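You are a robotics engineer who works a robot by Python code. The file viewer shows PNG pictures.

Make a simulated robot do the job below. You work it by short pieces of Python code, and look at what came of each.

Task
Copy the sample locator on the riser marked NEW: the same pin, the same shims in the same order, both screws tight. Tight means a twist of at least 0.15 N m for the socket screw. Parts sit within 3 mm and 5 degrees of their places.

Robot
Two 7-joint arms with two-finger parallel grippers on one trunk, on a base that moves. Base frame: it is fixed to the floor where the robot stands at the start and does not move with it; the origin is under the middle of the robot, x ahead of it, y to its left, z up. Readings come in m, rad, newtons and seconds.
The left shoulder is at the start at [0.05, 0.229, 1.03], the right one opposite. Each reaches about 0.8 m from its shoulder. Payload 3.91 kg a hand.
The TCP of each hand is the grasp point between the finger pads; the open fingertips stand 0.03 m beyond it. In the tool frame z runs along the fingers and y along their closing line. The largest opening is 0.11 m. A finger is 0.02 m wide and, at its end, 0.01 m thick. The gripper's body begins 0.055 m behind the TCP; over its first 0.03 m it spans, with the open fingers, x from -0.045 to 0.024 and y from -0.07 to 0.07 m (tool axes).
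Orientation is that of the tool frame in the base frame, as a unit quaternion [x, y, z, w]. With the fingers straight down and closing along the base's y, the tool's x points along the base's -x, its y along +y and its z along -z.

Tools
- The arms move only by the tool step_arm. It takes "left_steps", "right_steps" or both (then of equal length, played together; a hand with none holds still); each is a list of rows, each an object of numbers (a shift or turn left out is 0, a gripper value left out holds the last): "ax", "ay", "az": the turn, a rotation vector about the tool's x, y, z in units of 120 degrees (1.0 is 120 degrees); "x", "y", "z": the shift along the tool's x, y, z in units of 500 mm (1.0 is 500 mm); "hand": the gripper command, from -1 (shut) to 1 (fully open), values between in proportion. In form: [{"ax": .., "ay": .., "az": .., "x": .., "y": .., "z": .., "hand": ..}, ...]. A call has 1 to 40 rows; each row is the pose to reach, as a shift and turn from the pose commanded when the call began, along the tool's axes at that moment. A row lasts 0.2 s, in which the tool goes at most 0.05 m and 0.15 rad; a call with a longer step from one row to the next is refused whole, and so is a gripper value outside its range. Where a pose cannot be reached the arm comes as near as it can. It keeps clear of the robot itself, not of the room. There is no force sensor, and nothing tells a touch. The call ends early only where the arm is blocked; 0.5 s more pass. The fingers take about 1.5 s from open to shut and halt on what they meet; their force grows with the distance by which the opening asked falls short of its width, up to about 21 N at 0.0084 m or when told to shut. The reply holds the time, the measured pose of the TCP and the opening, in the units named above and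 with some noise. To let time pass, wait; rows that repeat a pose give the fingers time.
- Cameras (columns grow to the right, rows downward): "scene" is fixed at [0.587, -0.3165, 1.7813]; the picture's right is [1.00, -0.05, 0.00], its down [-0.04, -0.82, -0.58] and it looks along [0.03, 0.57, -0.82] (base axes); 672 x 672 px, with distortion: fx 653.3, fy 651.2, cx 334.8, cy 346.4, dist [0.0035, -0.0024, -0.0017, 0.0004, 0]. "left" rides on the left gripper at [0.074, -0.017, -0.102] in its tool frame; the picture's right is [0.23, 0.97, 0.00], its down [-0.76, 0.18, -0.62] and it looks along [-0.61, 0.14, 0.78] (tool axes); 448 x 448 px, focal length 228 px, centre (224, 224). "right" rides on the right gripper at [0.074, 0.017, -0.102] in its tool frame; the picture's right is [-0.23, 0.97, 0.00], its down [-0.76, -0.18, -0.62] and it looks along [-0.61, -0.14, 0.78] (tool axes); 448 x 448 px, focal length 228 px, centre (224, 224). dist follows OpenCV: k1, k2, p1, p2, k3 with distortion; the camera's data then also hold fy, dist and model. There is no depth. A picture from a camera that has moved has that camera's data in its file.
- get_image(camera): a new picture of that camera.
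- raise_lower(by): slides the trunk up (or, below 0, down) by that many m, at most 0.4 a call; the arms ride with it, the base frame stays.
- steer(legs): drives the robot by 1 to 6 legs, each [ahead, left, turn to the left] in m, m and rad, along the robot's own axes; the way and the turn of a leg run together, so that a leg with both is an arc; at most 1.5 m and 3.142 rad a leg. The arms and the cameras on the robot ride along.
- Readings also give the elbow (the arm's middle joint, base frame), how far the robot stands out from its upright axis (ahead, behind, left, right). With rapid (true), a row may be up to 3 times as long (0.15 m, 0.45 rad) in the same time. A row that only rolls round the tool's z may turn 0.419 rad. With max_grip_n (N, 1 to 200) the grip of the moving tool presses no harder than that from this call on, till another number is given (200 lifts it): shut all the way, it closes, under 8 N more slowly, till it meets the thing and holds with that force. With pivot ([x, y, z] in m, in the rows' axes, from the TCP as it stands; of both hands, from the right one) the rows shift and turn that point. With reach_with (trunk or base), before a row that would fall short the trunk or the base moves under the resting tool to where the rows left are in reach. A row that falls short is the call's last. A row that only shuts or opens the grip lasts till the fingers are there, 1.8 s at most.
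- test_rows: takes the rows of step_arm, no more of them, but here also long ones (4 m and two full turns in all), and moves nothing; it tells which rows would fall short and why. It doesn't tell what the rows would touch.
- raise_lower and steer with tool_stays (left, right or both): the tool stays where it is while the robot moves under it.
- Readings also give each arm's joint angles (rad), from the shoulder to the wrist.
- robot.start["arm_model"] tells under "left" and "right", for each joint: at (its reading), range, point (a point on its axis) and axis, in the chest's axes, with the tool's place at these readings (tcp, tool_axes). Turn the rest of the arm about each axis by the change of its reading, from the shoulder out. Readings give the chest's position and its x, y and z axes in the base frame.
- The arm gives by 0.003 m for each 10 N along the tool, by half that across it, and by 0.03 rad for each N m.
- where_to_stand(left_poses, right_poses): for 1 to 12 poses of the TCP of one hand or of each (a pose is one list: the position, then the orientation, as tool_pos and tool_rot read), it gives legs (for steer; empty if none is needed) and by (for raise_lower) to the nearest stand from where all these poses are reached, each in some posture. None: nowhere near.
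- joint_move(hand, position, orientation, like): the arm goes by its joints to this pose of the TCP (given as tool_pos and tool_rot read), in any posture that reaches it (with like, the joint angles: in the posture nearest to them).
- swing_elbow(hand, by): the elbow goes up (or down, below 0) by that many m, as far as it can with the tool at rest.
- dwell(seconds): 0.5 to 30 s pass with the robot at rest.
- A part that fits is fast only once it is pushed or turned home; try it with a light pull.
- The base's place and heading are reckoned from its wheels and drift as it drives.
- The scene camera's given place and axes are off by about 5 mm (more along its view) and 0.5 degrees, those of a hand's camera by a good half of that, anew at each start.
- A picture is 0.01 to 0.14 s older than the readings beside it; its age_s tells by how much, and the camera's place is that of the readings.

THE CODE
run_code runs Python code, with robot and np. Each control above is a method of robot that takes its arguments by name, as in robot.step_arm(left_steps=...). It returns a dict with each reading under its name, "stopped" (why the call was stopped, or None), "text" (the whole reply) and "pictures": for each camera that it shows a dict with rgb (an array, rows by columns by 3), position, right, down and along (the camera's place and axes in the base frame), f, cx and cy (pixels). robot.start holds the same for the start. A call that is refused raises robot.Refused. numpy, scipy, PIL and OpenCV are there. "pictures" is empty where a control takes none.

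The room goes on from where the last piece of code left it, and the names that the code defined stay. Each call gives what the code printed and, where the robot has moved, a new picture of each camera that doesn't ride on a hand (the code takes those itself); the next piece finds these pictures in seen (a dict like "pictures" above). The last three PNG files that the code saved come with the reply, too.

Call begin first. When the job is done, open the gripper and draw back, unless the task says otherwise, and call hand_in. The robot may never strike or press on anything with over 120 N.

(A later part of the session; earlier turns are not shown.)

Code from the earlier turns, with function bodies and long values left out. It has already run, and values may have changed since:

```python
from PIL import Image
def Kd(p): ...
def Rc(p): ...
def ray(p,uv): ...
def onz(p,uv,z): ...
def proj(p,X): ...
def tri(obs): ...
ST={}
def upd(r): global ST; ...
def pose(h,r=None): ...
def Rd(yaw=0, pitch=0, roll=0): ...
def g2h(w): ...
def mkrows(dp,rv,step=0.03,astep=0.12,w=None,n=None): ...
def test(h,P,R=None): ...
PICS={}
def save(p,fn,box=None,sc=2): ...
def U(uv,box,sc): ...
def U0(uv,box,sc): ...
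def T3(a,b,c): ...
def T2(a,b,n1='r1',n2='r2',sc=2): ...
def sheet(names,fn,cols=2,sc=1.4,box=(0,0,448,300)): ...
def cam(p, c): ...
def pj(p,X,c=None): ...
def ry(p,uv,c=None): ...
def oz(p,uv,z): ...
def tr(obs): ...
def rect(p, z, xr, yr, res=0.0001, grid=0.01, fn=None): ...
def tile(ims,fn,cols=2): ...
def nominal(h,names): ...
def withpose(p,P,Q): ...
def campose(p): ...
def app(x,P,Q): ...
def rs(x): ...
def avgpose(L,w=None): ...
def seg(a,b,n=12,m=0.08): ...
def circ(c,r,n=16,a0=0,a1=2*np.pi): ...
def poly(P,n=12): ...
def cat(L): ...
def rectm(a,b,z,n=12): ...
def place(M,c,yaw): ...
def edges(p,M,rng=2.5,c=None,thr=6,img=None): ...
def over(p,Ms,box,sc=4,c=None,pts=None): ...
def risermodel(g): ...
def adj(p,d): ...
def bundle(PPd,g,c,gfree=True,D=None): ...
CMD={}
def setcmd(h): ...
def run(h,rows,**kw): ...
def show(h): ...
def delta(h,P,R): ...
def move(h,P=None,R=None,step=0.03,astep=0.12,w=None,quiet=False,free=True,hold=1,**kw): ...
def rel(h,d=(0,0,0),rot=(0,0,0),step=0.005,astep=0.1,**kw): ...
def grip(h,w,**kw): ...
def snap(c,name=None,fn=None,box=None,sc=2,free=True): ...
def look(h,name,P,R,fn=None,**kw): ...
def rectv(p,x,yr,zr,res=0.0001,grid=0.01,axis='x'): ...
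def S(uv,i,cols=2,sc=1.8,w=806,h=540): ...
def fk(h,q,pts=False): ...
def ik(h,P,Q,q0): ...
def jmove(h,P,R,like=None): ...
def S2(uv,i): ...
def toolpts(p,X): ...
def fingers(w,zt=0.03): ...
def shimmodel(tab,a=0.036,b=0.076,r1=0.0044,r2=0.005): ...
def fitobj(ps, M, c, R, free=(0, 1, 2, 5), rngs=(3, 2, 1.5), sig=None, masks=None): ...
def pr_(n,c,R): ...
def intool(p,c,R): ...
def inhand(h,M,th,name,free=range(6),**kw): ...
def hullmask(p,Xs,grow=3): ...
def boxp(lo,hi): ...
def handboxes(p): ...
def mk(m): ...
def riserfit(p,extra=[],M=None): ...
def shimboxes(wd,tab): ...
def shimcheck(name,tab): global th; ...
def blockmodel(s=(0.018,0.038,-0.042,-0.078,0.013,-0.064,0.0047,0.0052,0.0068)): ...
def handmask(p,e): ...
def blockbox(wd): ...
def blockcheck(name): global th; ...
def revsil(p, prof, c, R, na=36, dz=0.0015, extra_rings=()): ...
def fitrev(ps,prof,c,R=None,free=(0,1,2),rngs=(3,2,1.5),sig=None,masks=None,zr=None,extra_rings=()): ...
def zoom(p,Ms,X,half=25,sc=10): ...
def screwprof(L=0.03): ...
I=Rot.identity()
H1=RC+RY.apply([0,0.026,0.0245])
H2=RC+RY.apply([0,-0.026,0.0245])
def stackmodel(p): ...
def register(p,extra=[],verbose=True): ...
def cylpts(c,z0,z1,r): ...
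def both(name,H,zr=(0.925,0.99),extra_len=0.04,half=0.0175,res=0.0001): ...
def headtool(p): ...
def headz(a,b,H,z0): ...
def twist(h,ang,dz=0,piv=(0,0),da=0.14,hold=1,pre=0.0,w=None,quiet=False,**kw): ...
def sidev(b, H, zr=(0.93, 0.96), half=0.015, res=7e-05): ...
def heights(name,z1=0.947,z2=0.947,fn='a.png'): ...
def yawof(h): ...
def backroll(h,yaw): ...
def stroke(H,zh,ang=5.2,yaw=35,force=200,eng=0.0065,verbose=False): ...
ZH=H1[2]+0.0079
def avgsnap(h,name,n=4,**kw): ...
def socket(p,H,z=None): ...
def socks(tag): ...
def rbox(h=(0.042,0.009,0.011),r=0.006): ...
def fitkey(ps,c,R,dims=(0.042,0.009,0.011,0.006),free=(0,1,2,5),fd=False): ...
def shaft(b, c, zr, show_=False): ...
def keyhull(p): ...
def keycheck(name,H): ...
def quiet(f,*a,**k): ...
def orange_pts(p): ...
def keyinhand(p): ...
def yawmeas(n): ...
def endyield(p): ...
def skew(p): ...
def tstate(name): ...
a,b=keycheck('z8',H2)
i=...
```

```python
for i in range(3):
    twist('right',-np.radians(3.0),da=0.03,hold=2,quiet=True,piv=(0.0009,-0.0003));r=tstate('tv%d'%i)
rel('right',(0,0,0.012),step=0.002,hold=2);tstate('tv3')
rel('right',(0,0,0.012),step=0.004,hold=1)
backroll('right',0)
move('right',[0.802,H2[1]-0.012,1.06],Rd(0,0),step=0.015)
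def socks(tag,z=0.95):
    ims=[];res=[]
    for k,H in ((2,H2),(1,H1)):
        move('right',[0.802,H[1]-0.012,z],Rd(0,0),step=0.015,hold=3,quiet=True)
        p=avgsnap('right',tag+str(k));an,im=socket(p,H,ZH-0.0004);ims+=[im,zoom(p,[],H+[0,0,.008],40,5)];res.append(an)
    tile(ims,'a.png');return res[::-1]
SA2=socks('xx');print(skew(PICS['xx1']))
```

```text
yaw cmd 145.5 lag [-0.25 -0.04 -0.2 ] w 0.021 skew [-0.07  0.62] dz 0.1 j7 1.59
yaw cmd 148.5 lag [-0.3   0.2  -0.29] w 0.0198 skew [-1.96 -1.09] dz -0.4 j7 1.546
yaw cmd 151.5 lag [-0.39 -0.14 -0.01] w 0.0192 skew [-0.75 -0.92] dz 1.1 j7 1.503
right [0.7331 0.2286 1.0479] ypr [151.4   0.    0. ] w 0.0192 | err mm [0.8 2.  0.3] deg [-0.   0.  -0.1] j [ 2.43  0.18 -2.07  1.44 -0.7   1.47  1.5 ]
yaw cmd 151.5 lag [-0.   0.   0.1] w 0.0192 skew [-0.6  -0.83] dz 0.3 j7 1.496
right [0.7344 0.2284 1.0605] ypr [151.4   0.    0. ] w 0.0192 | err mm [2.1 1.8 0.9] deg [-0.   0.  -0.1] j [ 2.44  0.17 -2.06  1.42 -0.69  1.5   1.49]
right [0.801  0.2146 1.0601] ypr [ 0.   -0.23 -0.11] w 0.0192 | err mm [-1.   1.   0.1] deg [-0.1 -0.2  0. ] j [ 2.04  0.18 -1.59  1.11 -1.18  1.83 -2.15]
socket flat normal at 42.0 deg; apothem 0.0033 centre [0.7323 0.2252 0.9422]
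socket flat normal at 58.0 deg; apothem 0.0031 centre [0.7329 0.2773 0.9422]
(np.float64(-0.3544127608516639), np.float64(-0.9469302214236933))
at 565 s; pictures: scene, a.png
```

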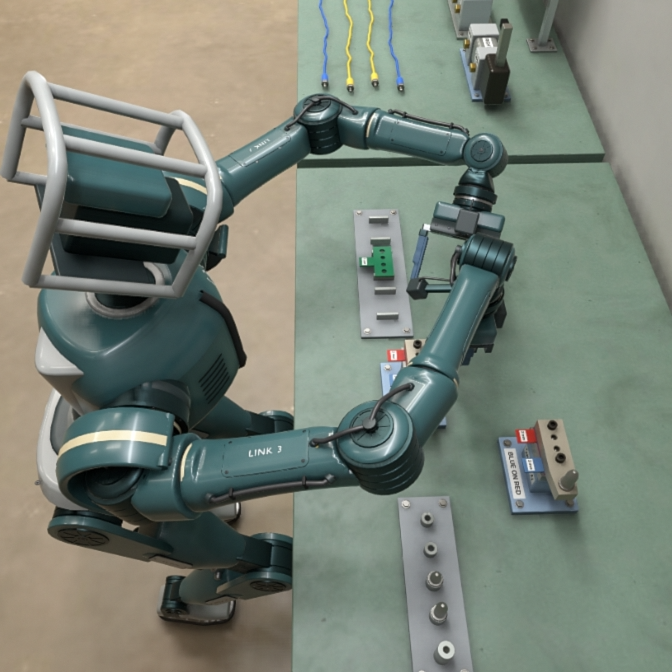

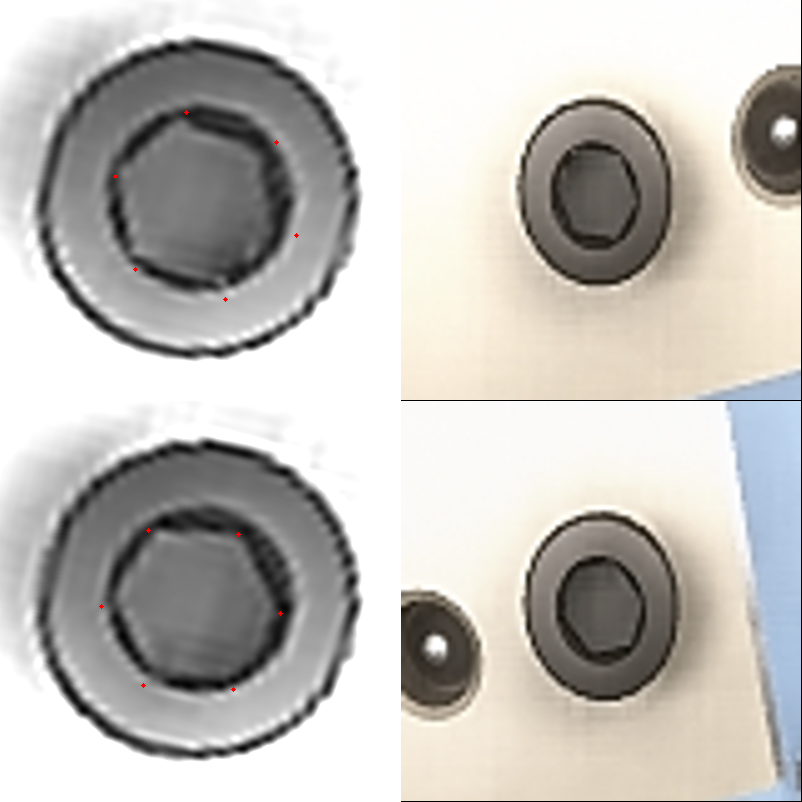

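```python
move('right',[0.802,H1[1]-0.012,1.06],step=0.015)
move('right',[H1[0],H1[1],1.056],Rd(-2.5,0),step=0.015)
move('right',[H1[0],H1[1],1.0445],Rd(-2.5,0),step=0.004,hold=3,free=False)
a,b=keycheck('z9',H1)
```

```text
right [0.8015 0.2683 1.0603] ypr [ 0.   -0.23 -0.11] w 0.0192 | err mm [-0.5  2.7  0.3] deg [-0.1 -0.2  0. ] j [ 2.03  0.01 -1.57  0.95 -1.2   1.84 -2.15]
right [0.7332 0.2777 1.0558] ypr [-2.41  0.34 -0.12] w 0.0192 | err mm [ 0.9  0.1 -0.2] deg [-0.1  0.3  0.1] j [ 2.07  0.1  -1.54  1.28 -1.11  1.78 -1.86]
right [0.7343 0.2777 1.044 ] ypr [-2.41  0.34 -0.35] w 0.0192 | err mm [ 2.   0.1 -0.5] deg [-0.3  0.4  0.1] j [ 2.05  0.11 -1.55  1.32 -1.12  1.76 -1.85]
reg right [ 1. -0. -1.] [-0.08  0.1   0.09] tcp [0.732  0.2772 1.0451] [-2.56  0.26 -0.15]
left: off 1.60 slope 0.02 along [-0.9288  0.3707  0.    ] | tool axis tip rel [-0.8 -0.7  3.5]
at 570 s; pictures: scene, a.png
```

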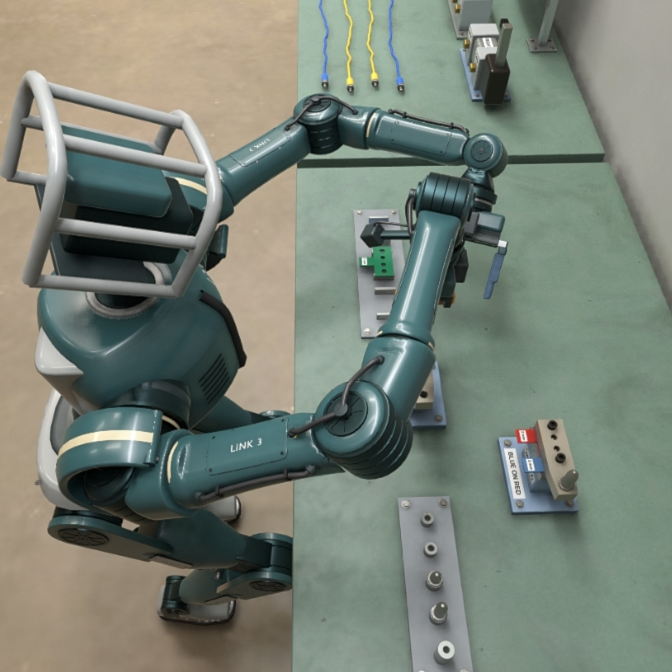

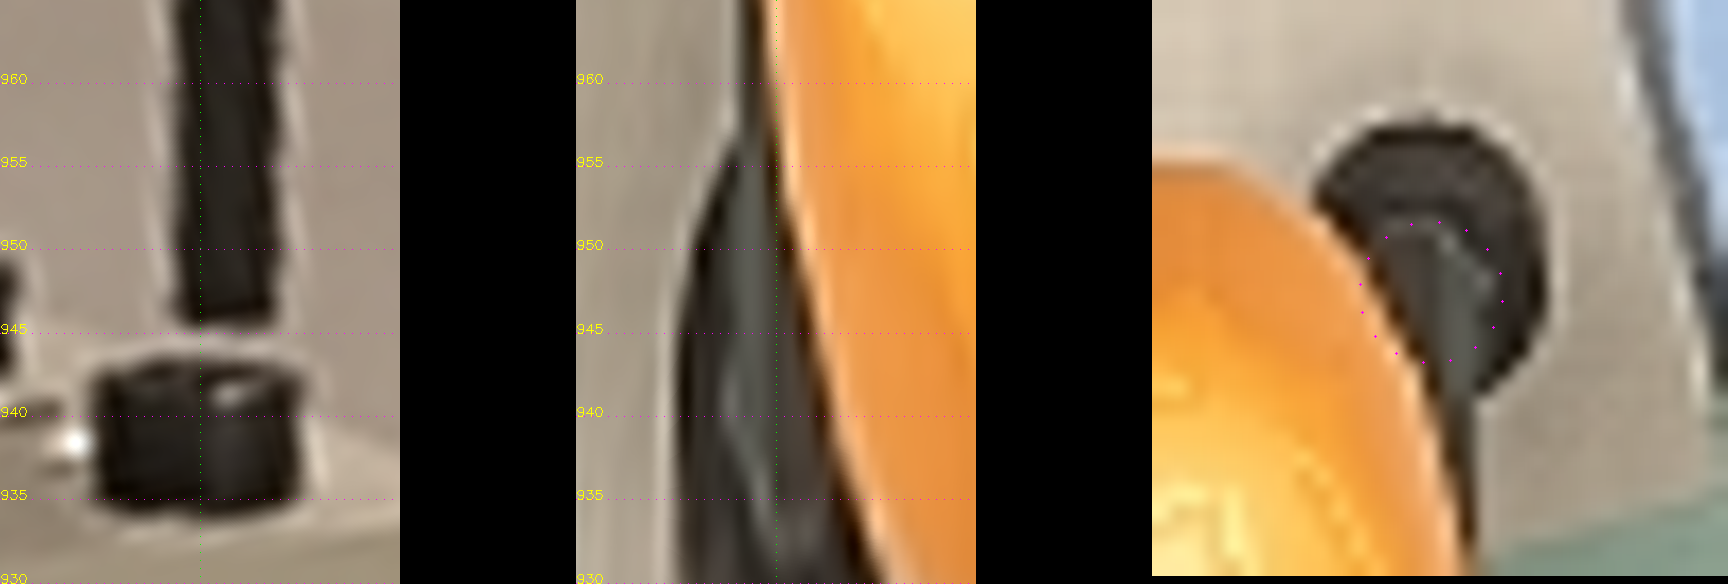

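```python
rel('right',(0.0015,0.0002,-0.001),step=0.001,hold=3)
a,b=keycheck('z10',H1)
```

```text
right [0.7338 0.2788 1.0422] ypr [-2.41  0.34 -0.35] w 0.0192 | err mm [-0.   1.  -1.3] deg [-0.3  0.4  0.1] j [ 2.05  0.11 -1.55  1.31 -1.12  1.76 -1.85]
reg right [ 0.2  0.2 -1.1] [-0.1   0.1   0.12] tcp [0.733  0.2773 1.0438] [-2.52  0.22 -0.15]
left: off 0.57 slope -0.02 along [-0.9289  0.3704  0.    ] | tool axis tip rel [ 0.3 -0.6  2.2]
at 571 s; pictures: scene, a.png
```

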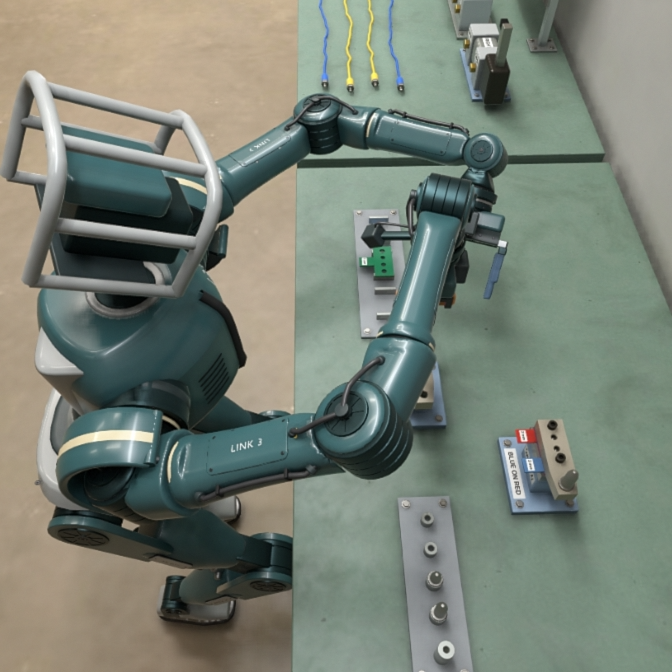

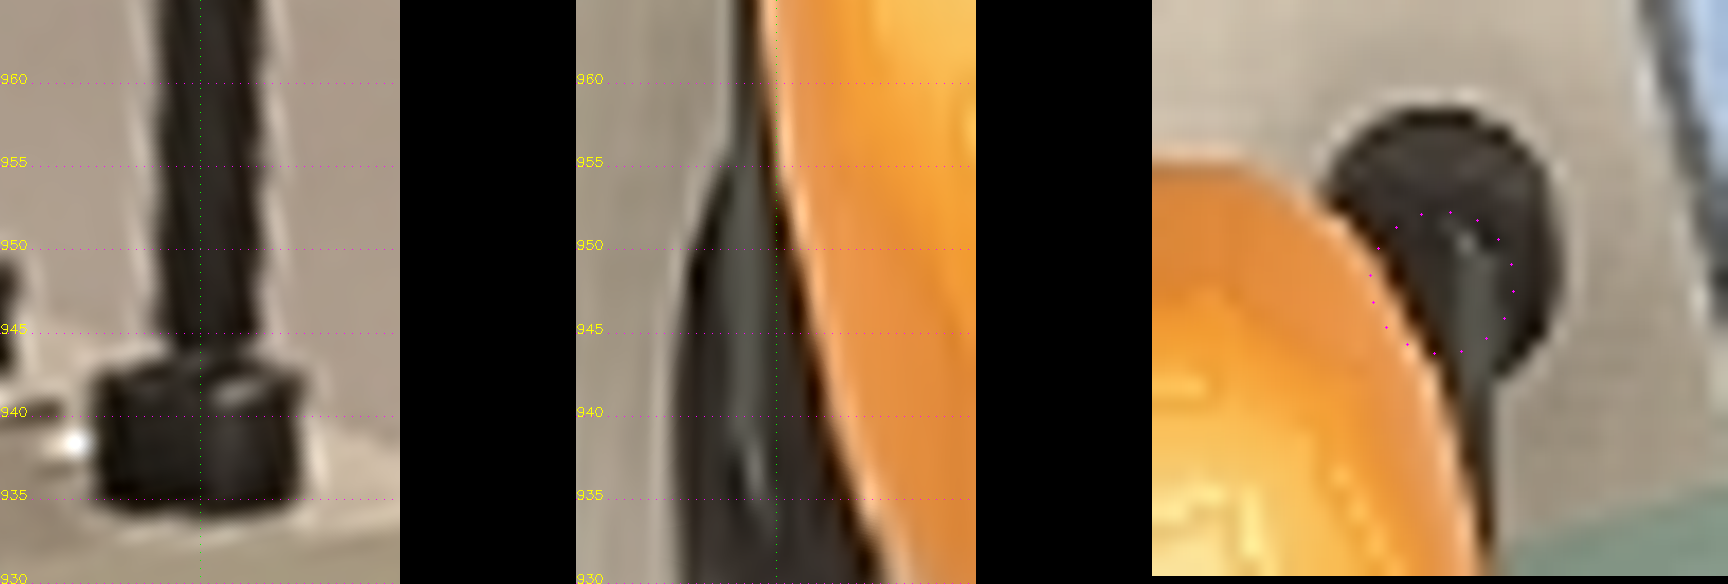

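```python
rel('right',(0.0006,0.0002,-0.0008),step=0.001,hold=2)
rel('right',(0,0,-0.003),step=0.001,hold=2)
a,b=keycheck('z11',H1)
rel('right',(0,0,-0.0035),step=0.001,hold=2)
a,b=keycheck('z12',H1);print(skew(a))
```

```text
right [0.7331 0.2781 1.0428] ypr [-2.41  0.34 -0.35] w 0.0192 | err mm [-1.3  0.1  0.1] deg [-0.3  0.4  0.1] j [ 2.04  0.11 -1.55  1.31 -1.12  1.76 -1.85]
right [0.7361 0.2777 1.0394] ypr [-2.29  0.11 -0.46] w 0.0192 | err mm [ 1.7 -0.3 -0.3] deg [-0.5  0.1  0.2] j [ 2.04  0.11 -1.56  1.32 -1.13  1.75 -1.85]
reg right [ 1.7 -0.3 -0.8] [-0.11  0.16  0.2 ] tcp [0.7336 0.2776 1.0404] [-2.56 -0.09 -0.22]
left: off -0.31 slope 0.25 along [-0.9288  0.3706  0.    ] | tool axis tip rel [ 1.4 -0.3 -1.2]
right [0.7344 0.2772 1.0367] ypr [-2.41 -0.12 -0.11] w 0.0192 | err mm [-0.  -0.8  0.5] deg [-0.1 -0.1  0.1] j [ 2.04  0.12 -1.56  1.33 -1.13  1.74 -1.84]
reg right [ 1.2  0.1 -1.6] [-0.08  0.13  0.1 ] tcp [0.7334 0.2772 1.038 ] [-2.52 -0.27  0.03]
left: off -0.27 slope 0.35 along [-0.9287  0.3708  0.    ] | tool axis tip rel [ 1.5 -0.4 -3.6]
(np.float64(-0.3722819163959445), np.float64(-1.0458839858275586))
at 574 s; pictures: scene, a.png
```

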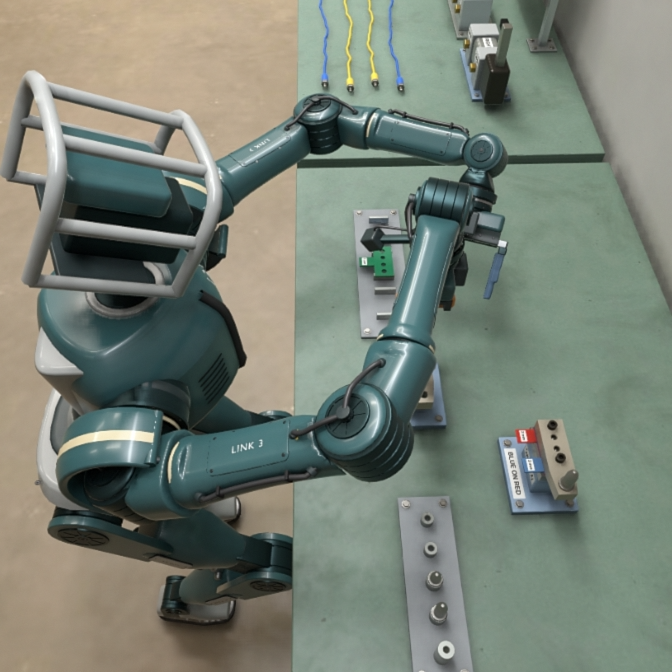

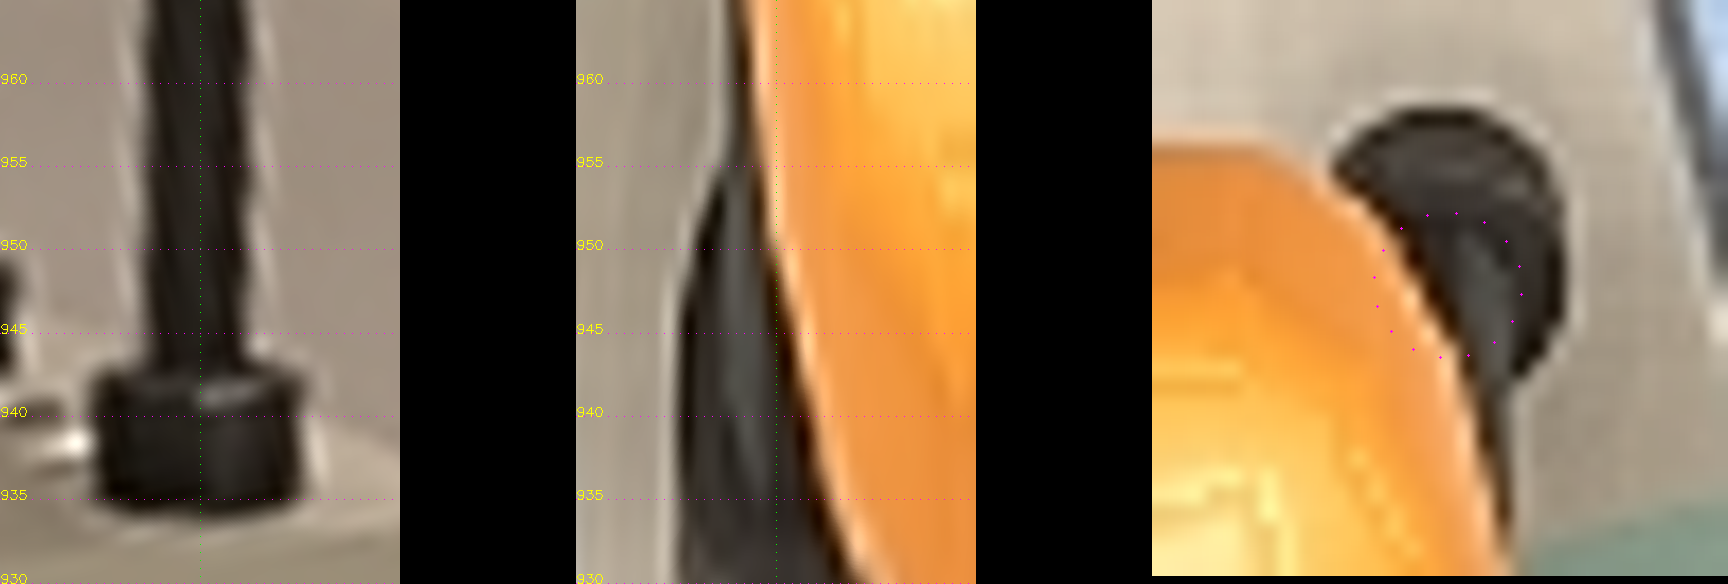

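```python
rel('right',(0,0,-0.0005),hold=1,quiet=True)
for i in range(120,160):
    twist('right',np.radians(3),da=0.03,hold=1,quiet=True,piv=(0.001,0.0002))
    r=tstate('tw%d'%i)
    if r<-3.0 or ST['right_grip_width']>0.0201: break
tile([over(PICS[n],[],(165,125,265,245),5) for n in ('z12','tw%d'%i)],'a.png',3)
```

```text
yaw cmd -5.5 lag [ 0.1  -0.23 -0.11] w 0.0192 skew [-0.39 -0.3 ] dz 0.9 j7 -1.789
yaw cmd -8.5 lag [ 0.22 -0.13 -0.01] w 0.0192 skew [-0.38 -0.48] dz 0.9 j7 -1.738
yaw cmd -11.5 lag [ 0.24  0.09 -0.14] w 0.0192 skew [-0.4  -0.94] dz 0.9 j7 -1.693
yaw cmd -14.5 lag [-0.08  0.24 -0.72] w 0.0197 skew [-1.7  -1.04] dz 0.8 j7 -1.653
yaw cmd -17.5 lag [-0.06  0.36 -0.95] w 0.0209 skew [-0.88 -0.74] dz 0.7 j7 -1.606
at 578 s; pictures: scene, a.png
```

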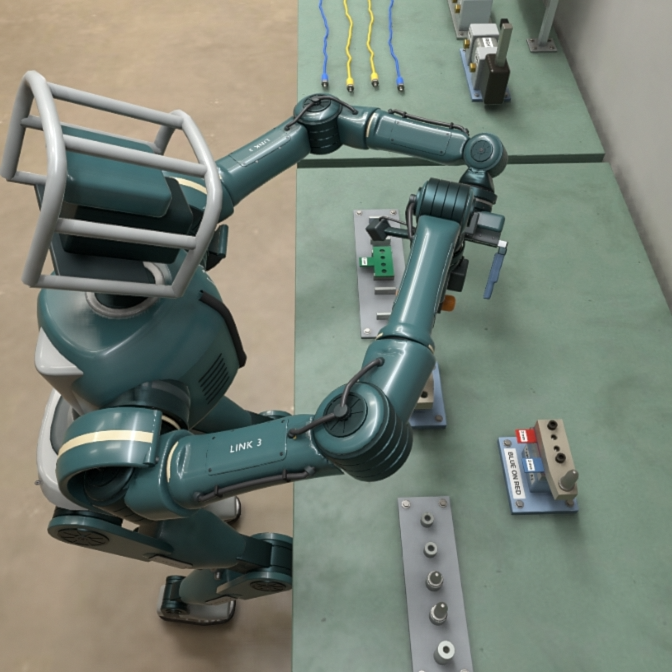

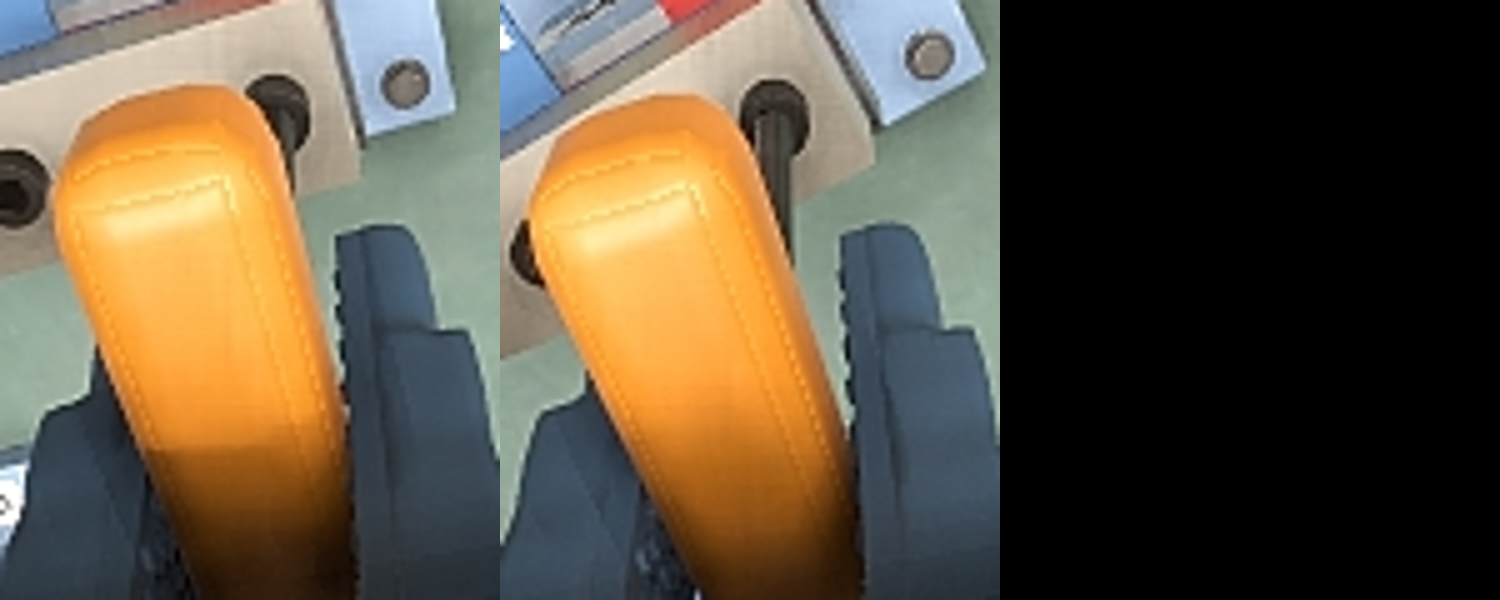

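```python
for i in range(3):
    twist('right',-np.radians(3.5),da=0.03,hold=2,quiet=True,piv=(0.001,0.0002));r=tstate('ty%d'%i)
rel('right',(0,0,0.012),step=0.002,hold=2)
rel('right',(0,0,0.012),step=0.004,hold=1)
move('right',[0.785,0.36,1.06],Rd(0,0),step=0.015)
rowsA=[];rb=[];rs_=[]
for yw in (-15,-60,-105,-150,-195):
    twist('right',np.radians(yawof('right')%360-yw%360)%(2*np.pi),da=0.3,hold=3,quiet=True)
    b=avgsnap('left','kw',2);P,Q=avgpose([CMD['right'],pose('right')],[1,1])
    s0,sl,wm,wa,u,v=shaft(b,P,(P[2]-0.095,P[2]-0.065));ut=Q.inv().apply(u)
    rowsA.append([ut[0],ut[1],1]);rb.append(s0-Q.apply([0,0,0.095])@u);rs_.append(-sl-Q.apply([0,0,1])@u);print(yw,round(s0*1000,2),round(np.degrees(sl),2))
kt=np.linalg.lstsq(np.array(rowsA),np.array(rb),rcond=None)[0];ks=np.linalg.lstsq(np.array(rowsA),np.array(rs_),rcond=None)[0]
print('tip in tool mm',kt*1000,'lean deg',np.degrees(ks))
backroll('right',0)
move('right',[0.76,0.25,1.08],Rd(0,0))
move('right',[0.733,-0.10,1.05],Rd(0,0))
move('right',[0.733+kt[0],-0.1554-kt[1],1.0],Rd(0,0),step=0.015,hold=3)
p=avgsnap('right','kr1',2)
Image.fromarray(over(p,[circ((0.733,-0.1554,0.872),0.011,30),toolpts(p,np.array([[kt[0],kt[1],0.1]]))],(180,100,260,180),12)).save('a.png')
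```

```text
yaw cmd -14.0 lag [-0.1   0.13 -0.33] w 0.0196 skew [-1.89 -1.03] dz 0.7 j7 -1.651
yaw cmd -10.5 lag [ 0.11 -0.01  0.17] w 0.0193 skew [-0.85 -0.96] dz 0.6 j7 -1.703
yaw cmd -7.0 lag [0.01 0.11 0.22] w 0.0193 skew [-0.81 -0.82] dz 0.6 j7 -1.758
right [0.7357 0.2787 1.0469] ypr [-7.22  0.11 -0.01] w 0.0193 | err mm [ 1.3  0.8 -0.8] deg [ 0.   0.1 -0.2] j [ 2.06  0.11 -1.56  1.31 -1.11  1.75 -1.77]
right [0.7355 0.2783 1.0586] ypr [-7.22  0.11 -0.01] w 0.0193 | err mm [ 1.1  0.4 -1.1] deg [ 0.   0.1 -0.2] j [ 2.08  0.1  -1.55  1.28 -1.1   1.78 -1.78]
right [0.7831 0.3581 1.06  ] ypr [ 0.23  0.11 -0.11] w 0.0193 | err mm [-1.9 -1.9  0. ] deg [-0.1  0.1  0.2] j [ 2.04 -0.31 -1.58  0.59 -1.18  1.86 -2.18]
-15 -0.3 -0.06
-60 -0.13 -0.19
-105 -1.83 0.03
-150 -1.82 -0.08
-195 -2.47 -0.12
tip in tool mm [ 1.0643  0.0539 -1.3979] lean deg [-0.0292  0.0471  0.0439]
right [0.7613 0.2525 1.0793] ypr [0.11 0.11 0.  ] w 0.0193 | err mm [ 1.3  2.5 -0.7] deg [0.  0.1 0.1] j [ 2.09  0.12 -1.55  1.16 -1.12  1.84 -2.03]
right [ 0.7317 -0.1007  1.0493] ypr [0.11 0.11 0.  ] w 0.0193 | err mm [-1.3 -0.7 -0.7] deg [0.  0.1 0.1] j [ 2.18  1.05 -1.71  1.6  -1.25  1.95 -2.55]
right [ 0.7338 -0.1555  0.9994] ypr [0.   0.11 0.  ] w 0.0193 | err mm [-0.3 -0.  -0.6] deg [-0.   0.1 -0. ] j [ 2.13  1.18 -1.78  1.61 -1.35  1.88 -2.7 ]
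at 601 s; pictures: scene, a.png
```

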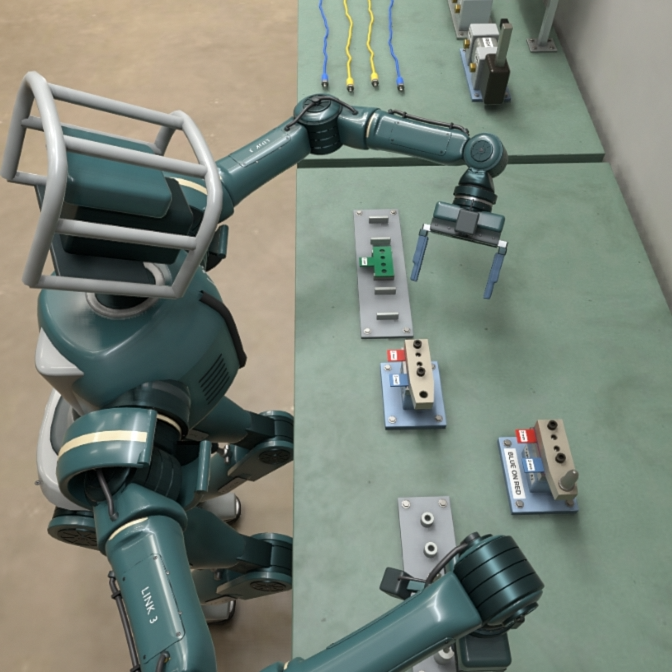

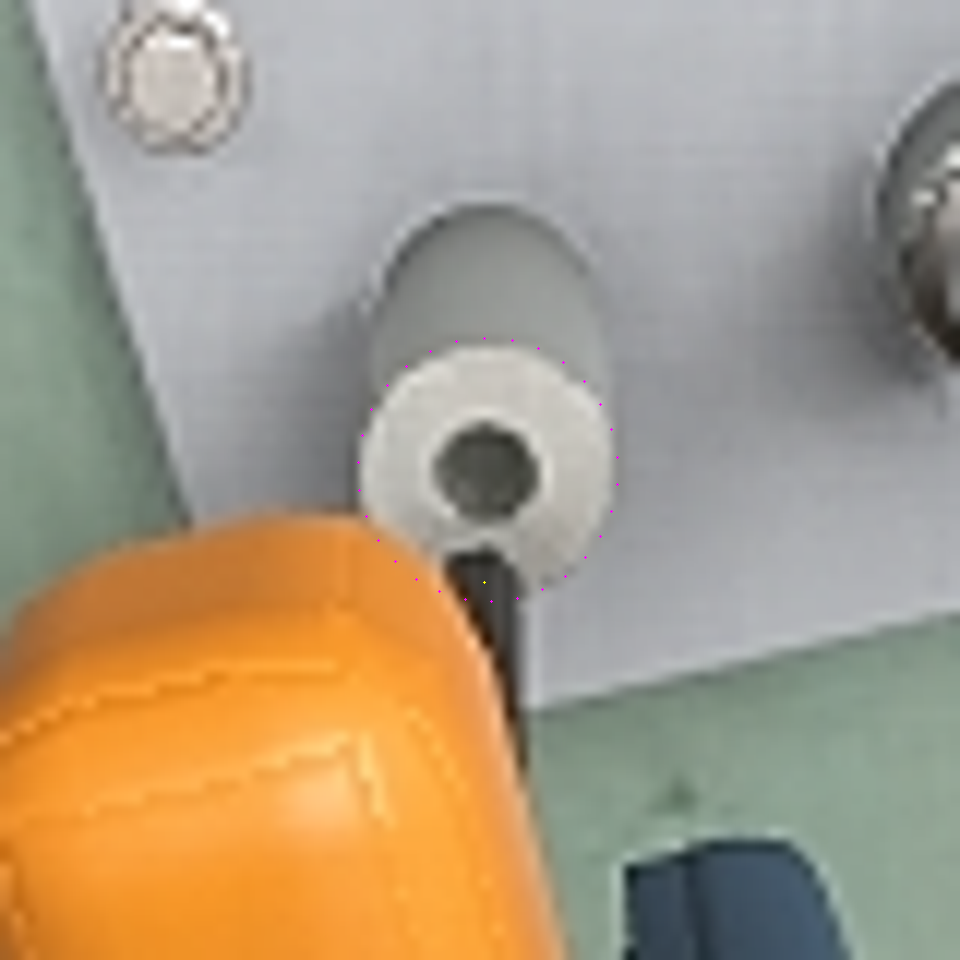

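```python
rel('right',(0,0,-0.025),step=0.005,hold=3)
def holdcheck(name):
    p=avgsnap('right',name,2)
    c_,_,Ms=fitrev([p],[(-0.044,0.0107),(0,0.0107)],(0.733,-0.1554,0.8725),I,free=(0,1),extra_rings=[(0,0.0044)],masks=lambda p,e:1-hullmask(p,keyhull(p),2)[e[:,1].astype(int),e[:,0].astype(int)])
    tip=toolpts(p,[kt[0],kt[1],0.0995]);print('holder',c_,'tip rel mm',np.round((tip-c_)*1000,1))
    Image.fromarray(over(p,Ms+[circ(tip,0.0032)],(180,100,260,180),12)).save('a.png');return tip-c_
d=holdcheck('kr2')
```

```text
right [ 0.734  -0.1554  0.9737] ypr [0.11 0.11 0.  ] w 0.0193 | err mm [ 0.   0.1 -1.1] deg [0.  0.1 0.1] j [ 2.08  1.21 -1.78  1.65 -1.37  1.82 -2.7 ]
holder [ 0.7334 -0.1559  0.8725] tip rel mm [-0.5  0.4  1.9]
at 603 s; pictures: scene, a.png
```

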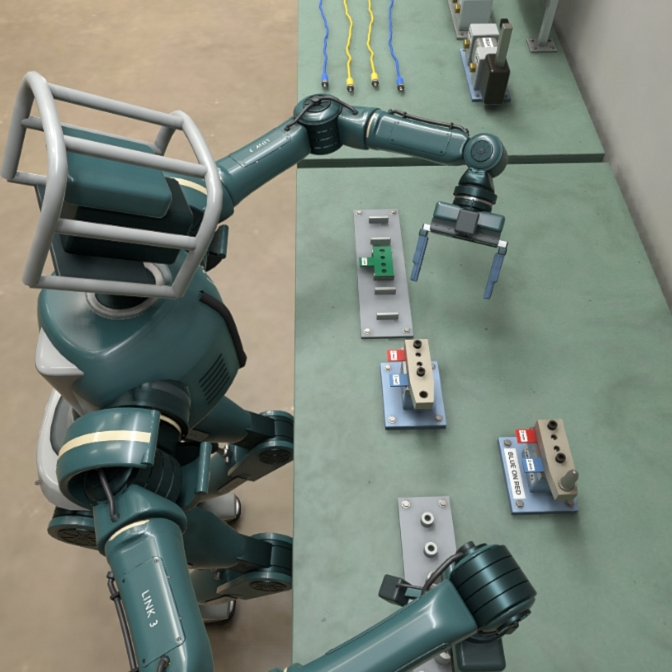

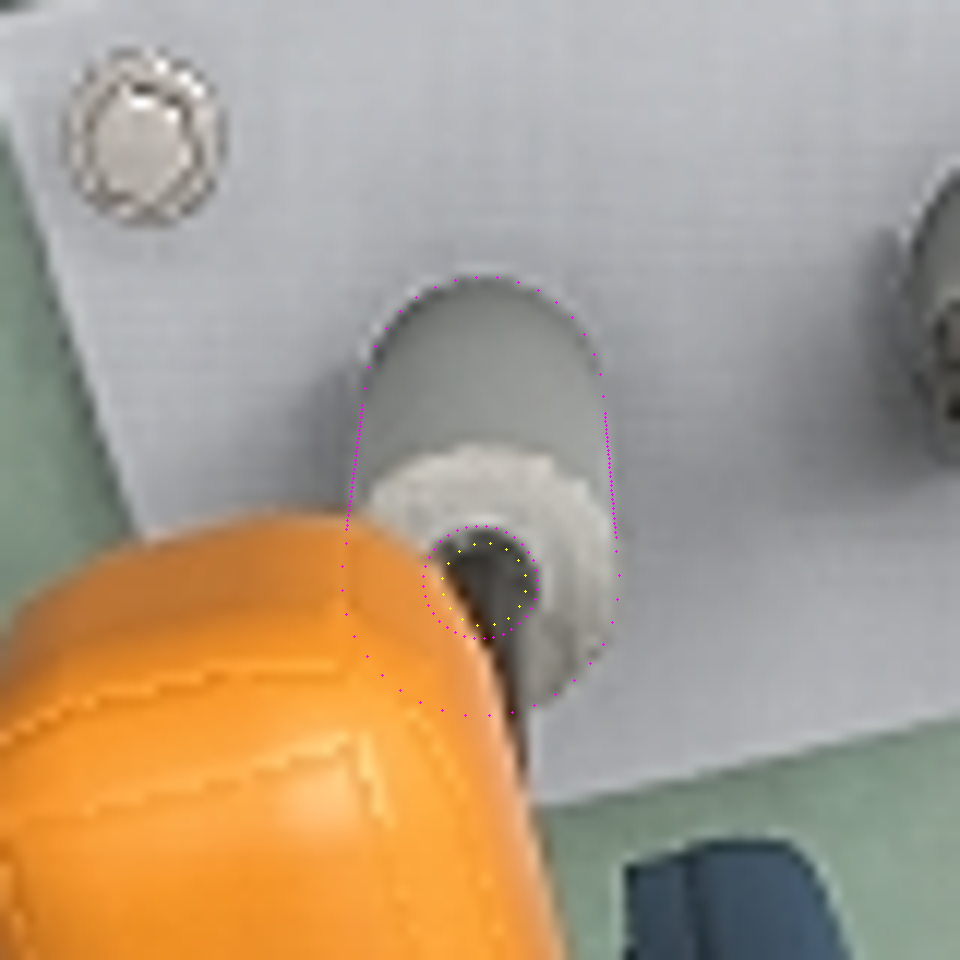

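```python
rel('right',(0.0003,-0.0001,-0.008),step=0.002,hold=2)
p=snap('right','kr3');print(skew(PICS['kr2']),skew(p));dz=(pose('right')[0]-CMD['right'][0])[2]
df=np.abs(p['rgb'][150:200,180:215].astype(float)-PICS['kr2']['rgb'][150:200,180:215]).mean();print(dz,df)
if dz<0.002 and df<8:
    rel('right',(0,0,0.9282-CMD['right'][0][2]),step=0.004,hold=2)
    p=snap('right','kr4');print(skew(p))
tile([over(PICS[n],[],(165,110,265,230),5) for n in ('y6','kr3','kr4') if n in PICS],'a.png',3)
```

```text
right [ 0.7341 -0.1553  0.9663] ypr [-0.11 -0.23  0.11] w 0.0193 | err mm [-0.2  0.3 -0.5] deg [ 0.1 -0.3 -0.1] j [ 2.07  1.22 -1.79  1.66 -1.38  1.8  -2.69]
(np.float64(-0.5803225400098603), np.float64(0.6426156629910207)) (np.float64(-0.5176256701145296), np.float64(0.6858405819478143))
-0.0005499999999999394 10.062285714285714
at 604 s; pictures: scene, a.png
```

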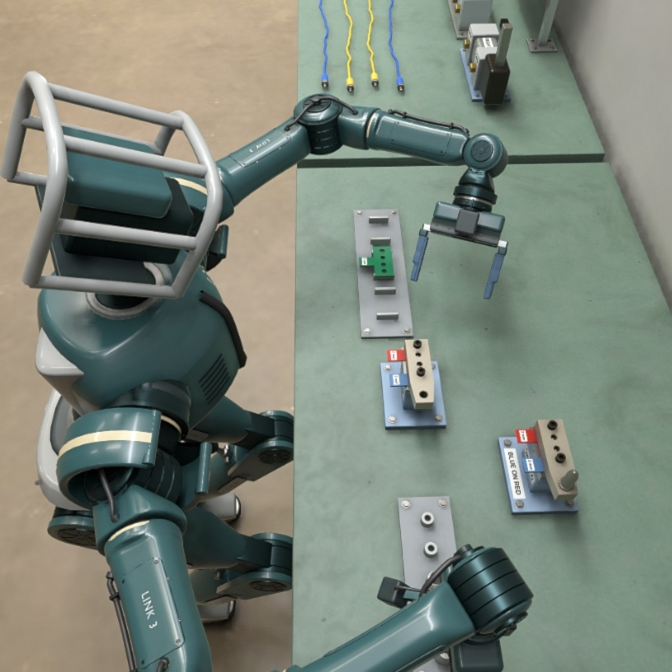

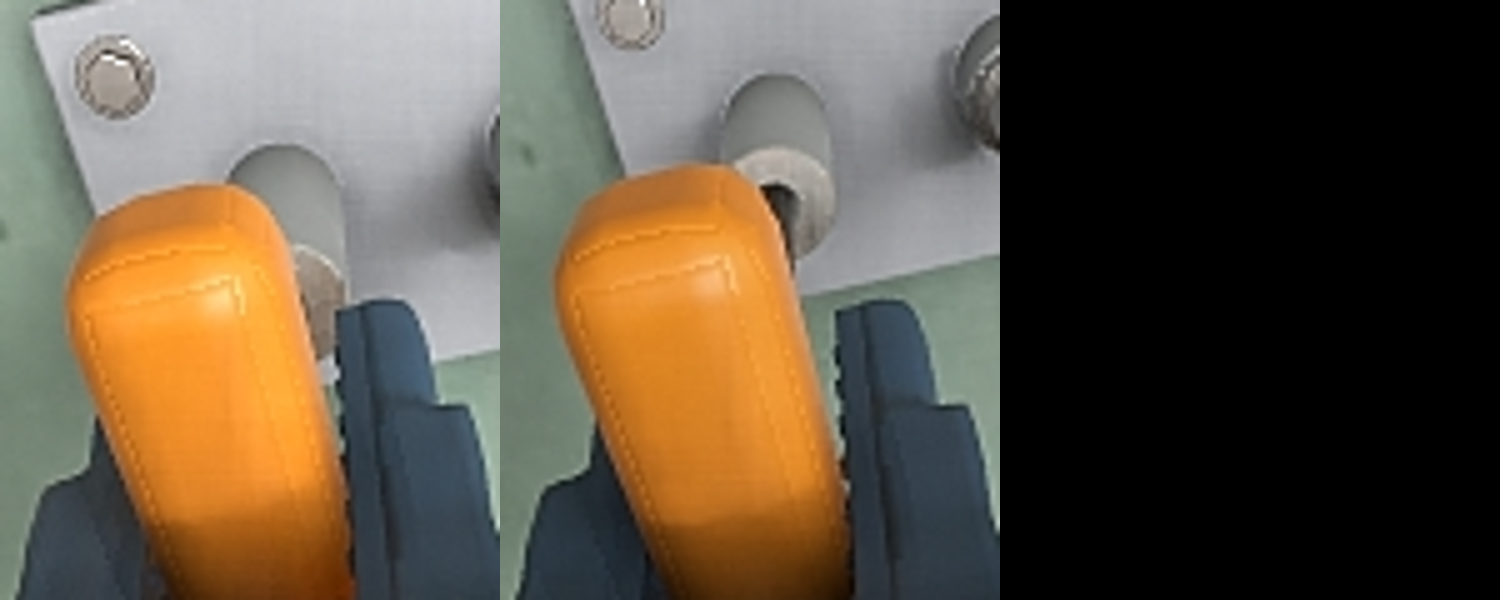

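```python
rel('right',(0,0,0.9280-CMD['right'][0][2]),step=0.004,hold=2)
p=snap('right','kr4');print(skew(p))
grip('right',0.036)
rel('right',(0,0,0.085),step=0.01,hold=1)
p=snap('right','kr5')
look('right','pn1',[0.7333,-0.105,1.0],Rd(0,0))
look('right','pn2',[0.7333,-0.085,1.0],Rd(-90,0))
sheet(['kr4','kr5','pn1','pn2'],'a.png',2,1.7)
```

```text
right [ 0.7339 -0.1555  0.928 ] ypr [0.   0.   0.11] w 0.0193 | err mm [-0.4  0.1  0. ] deg [ 0.1 -0.  -0. ] j [ 2.    1.25 -1.83  1.7  -1.42  1.7  -2.69]
(np.float64(-0.49743629548889284), np.float64(-0.9760153342550649))
right [ 0.7338 -0.1555  0.9279] ypr [0.   0.   0.11] w 0.0354 | err mm [-0.5  0.1 -0.1] deg [ 0.1 -0.  -0. ] j [ 2.    1.25 -1.83  1.7  -1.42  1.7  -2.69]
right [ 0.7338 -0.1559  1.0137] ypr [0.   0.   0.11] w 0.0354 | err mm [-0.5 -0.3  0.7] deg [ 0.1 -0.  -0. ] j [ 2.15  1.17 -1.78  1.58 -1.33  1.9  -2.7 ]
right [ 0.7338 -0.1044  0.9977] ypr [0.   0.   0.11] w 0.0354 | err mm [ 0.5  0.6 -2.3] deg [ 0.1  0.  -0. ] j [ 2.11  1.12 -1.76  1.7  -1.3   1.84 -2.55]
right [ 0.7344 -0.0852  1.0011] ypr [-90.24  -0.08  -0.24] w 0.0354 | err mm [ 1.1 -0.2  1.1] deg [-0.1  0.2 -0.2] j [ 2.21  1.07 -1.88  1.71 -1.24  1.78 -0.93]
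at 614 s; pictures: scene, a.png
```

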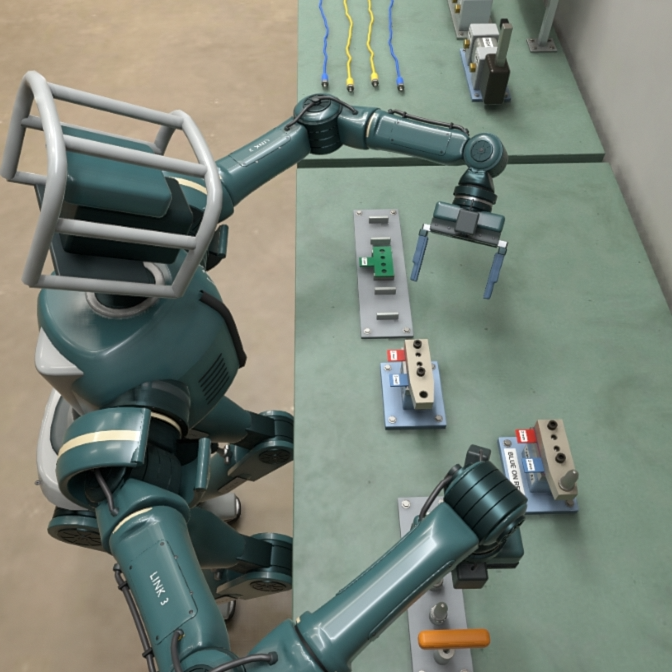

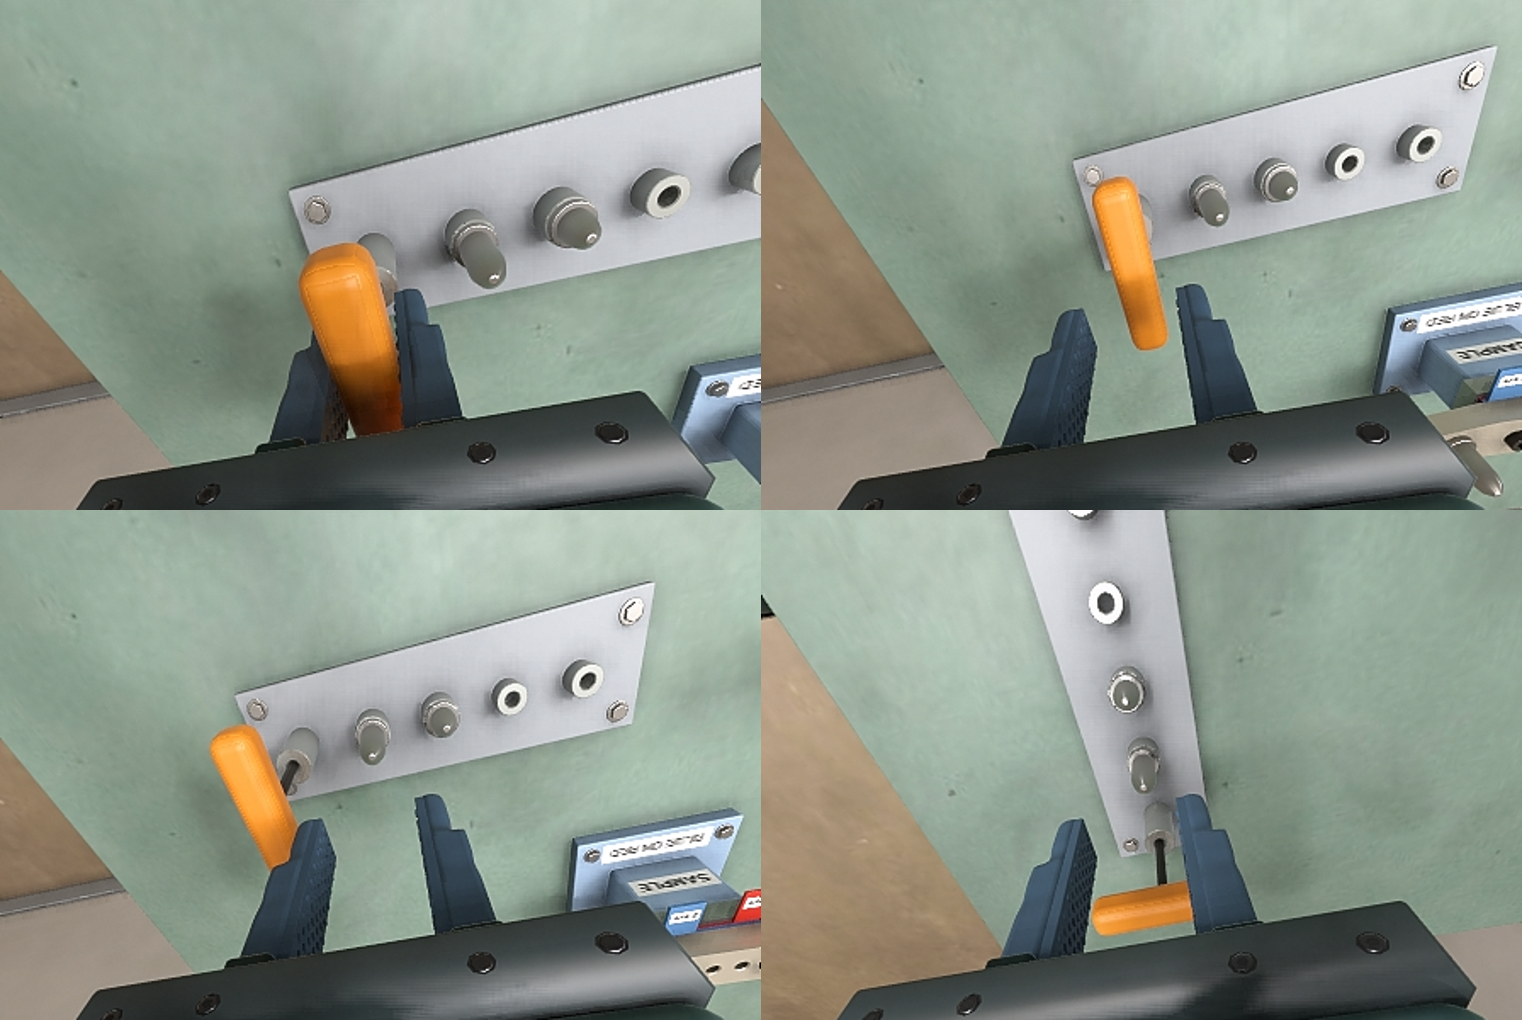

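```python
def pinprof(L=0.02): return [(-L,0.005),(-L+0.001,0.0058),(0,0.0058),(0,0.0108),(0.004,0.0108),(0.004,0.008),(0.026,0.008),(0.032,0.0070),(0.037,0.0051),(0.0405,0.0028),(0.042,0.0011)]
ps=[PICS[n] for n in('pn1','pn2','kr4','y5','y4','r5','y3')]
cp,Rp,Ms=fitrev(ps,pinprof(),(0.7333,-0.105,0.846),I,free=(0,1,2),zr=(0.008,1),masks=handmask);print(cp)
for p in ps: print(fitrev([p],pinprof(),cp,I,free=(0,1),zr=(0.008,1),masks=handmask)[0])
tile([zoom(p,[M],cp+[0,0,.02],30,7) for p,M in zip(ps,Ms)],'a.png',4)
twist('right',np.pi,da=0.4,hold=2)
print(test('right',[cp[0],cp[1],0.887],Rd(90,0)))
```

```text
[ 0.7337 -0.1058  0.847 ]
[ 0.7337 -0.1056  0.847 ]
[ 0.7338 -0.1062  0.847 ]
[ 0.734  -0.1053  0.847 ]
[ 0.7346 -0.1061  0.847 ]
[ 0.7336 -0.1058  0.847 ]
[ 0.731  -0.1065  0.847 ]
[ 0.7337 -0.1042  0.847 ]
right [ 0.7328 -0.085   1.0001] ypr [89.68  0.    0.  ] w 0.0354 | err mm [-0.8  0.  -0.2] deg [ 0.  -0.1 -0.3] j [ 2.4   1.02 -2.14  1.71 -1.15  1.68  2.17]
every row is in reach
at 616 s; pictures: scene, a.png
```

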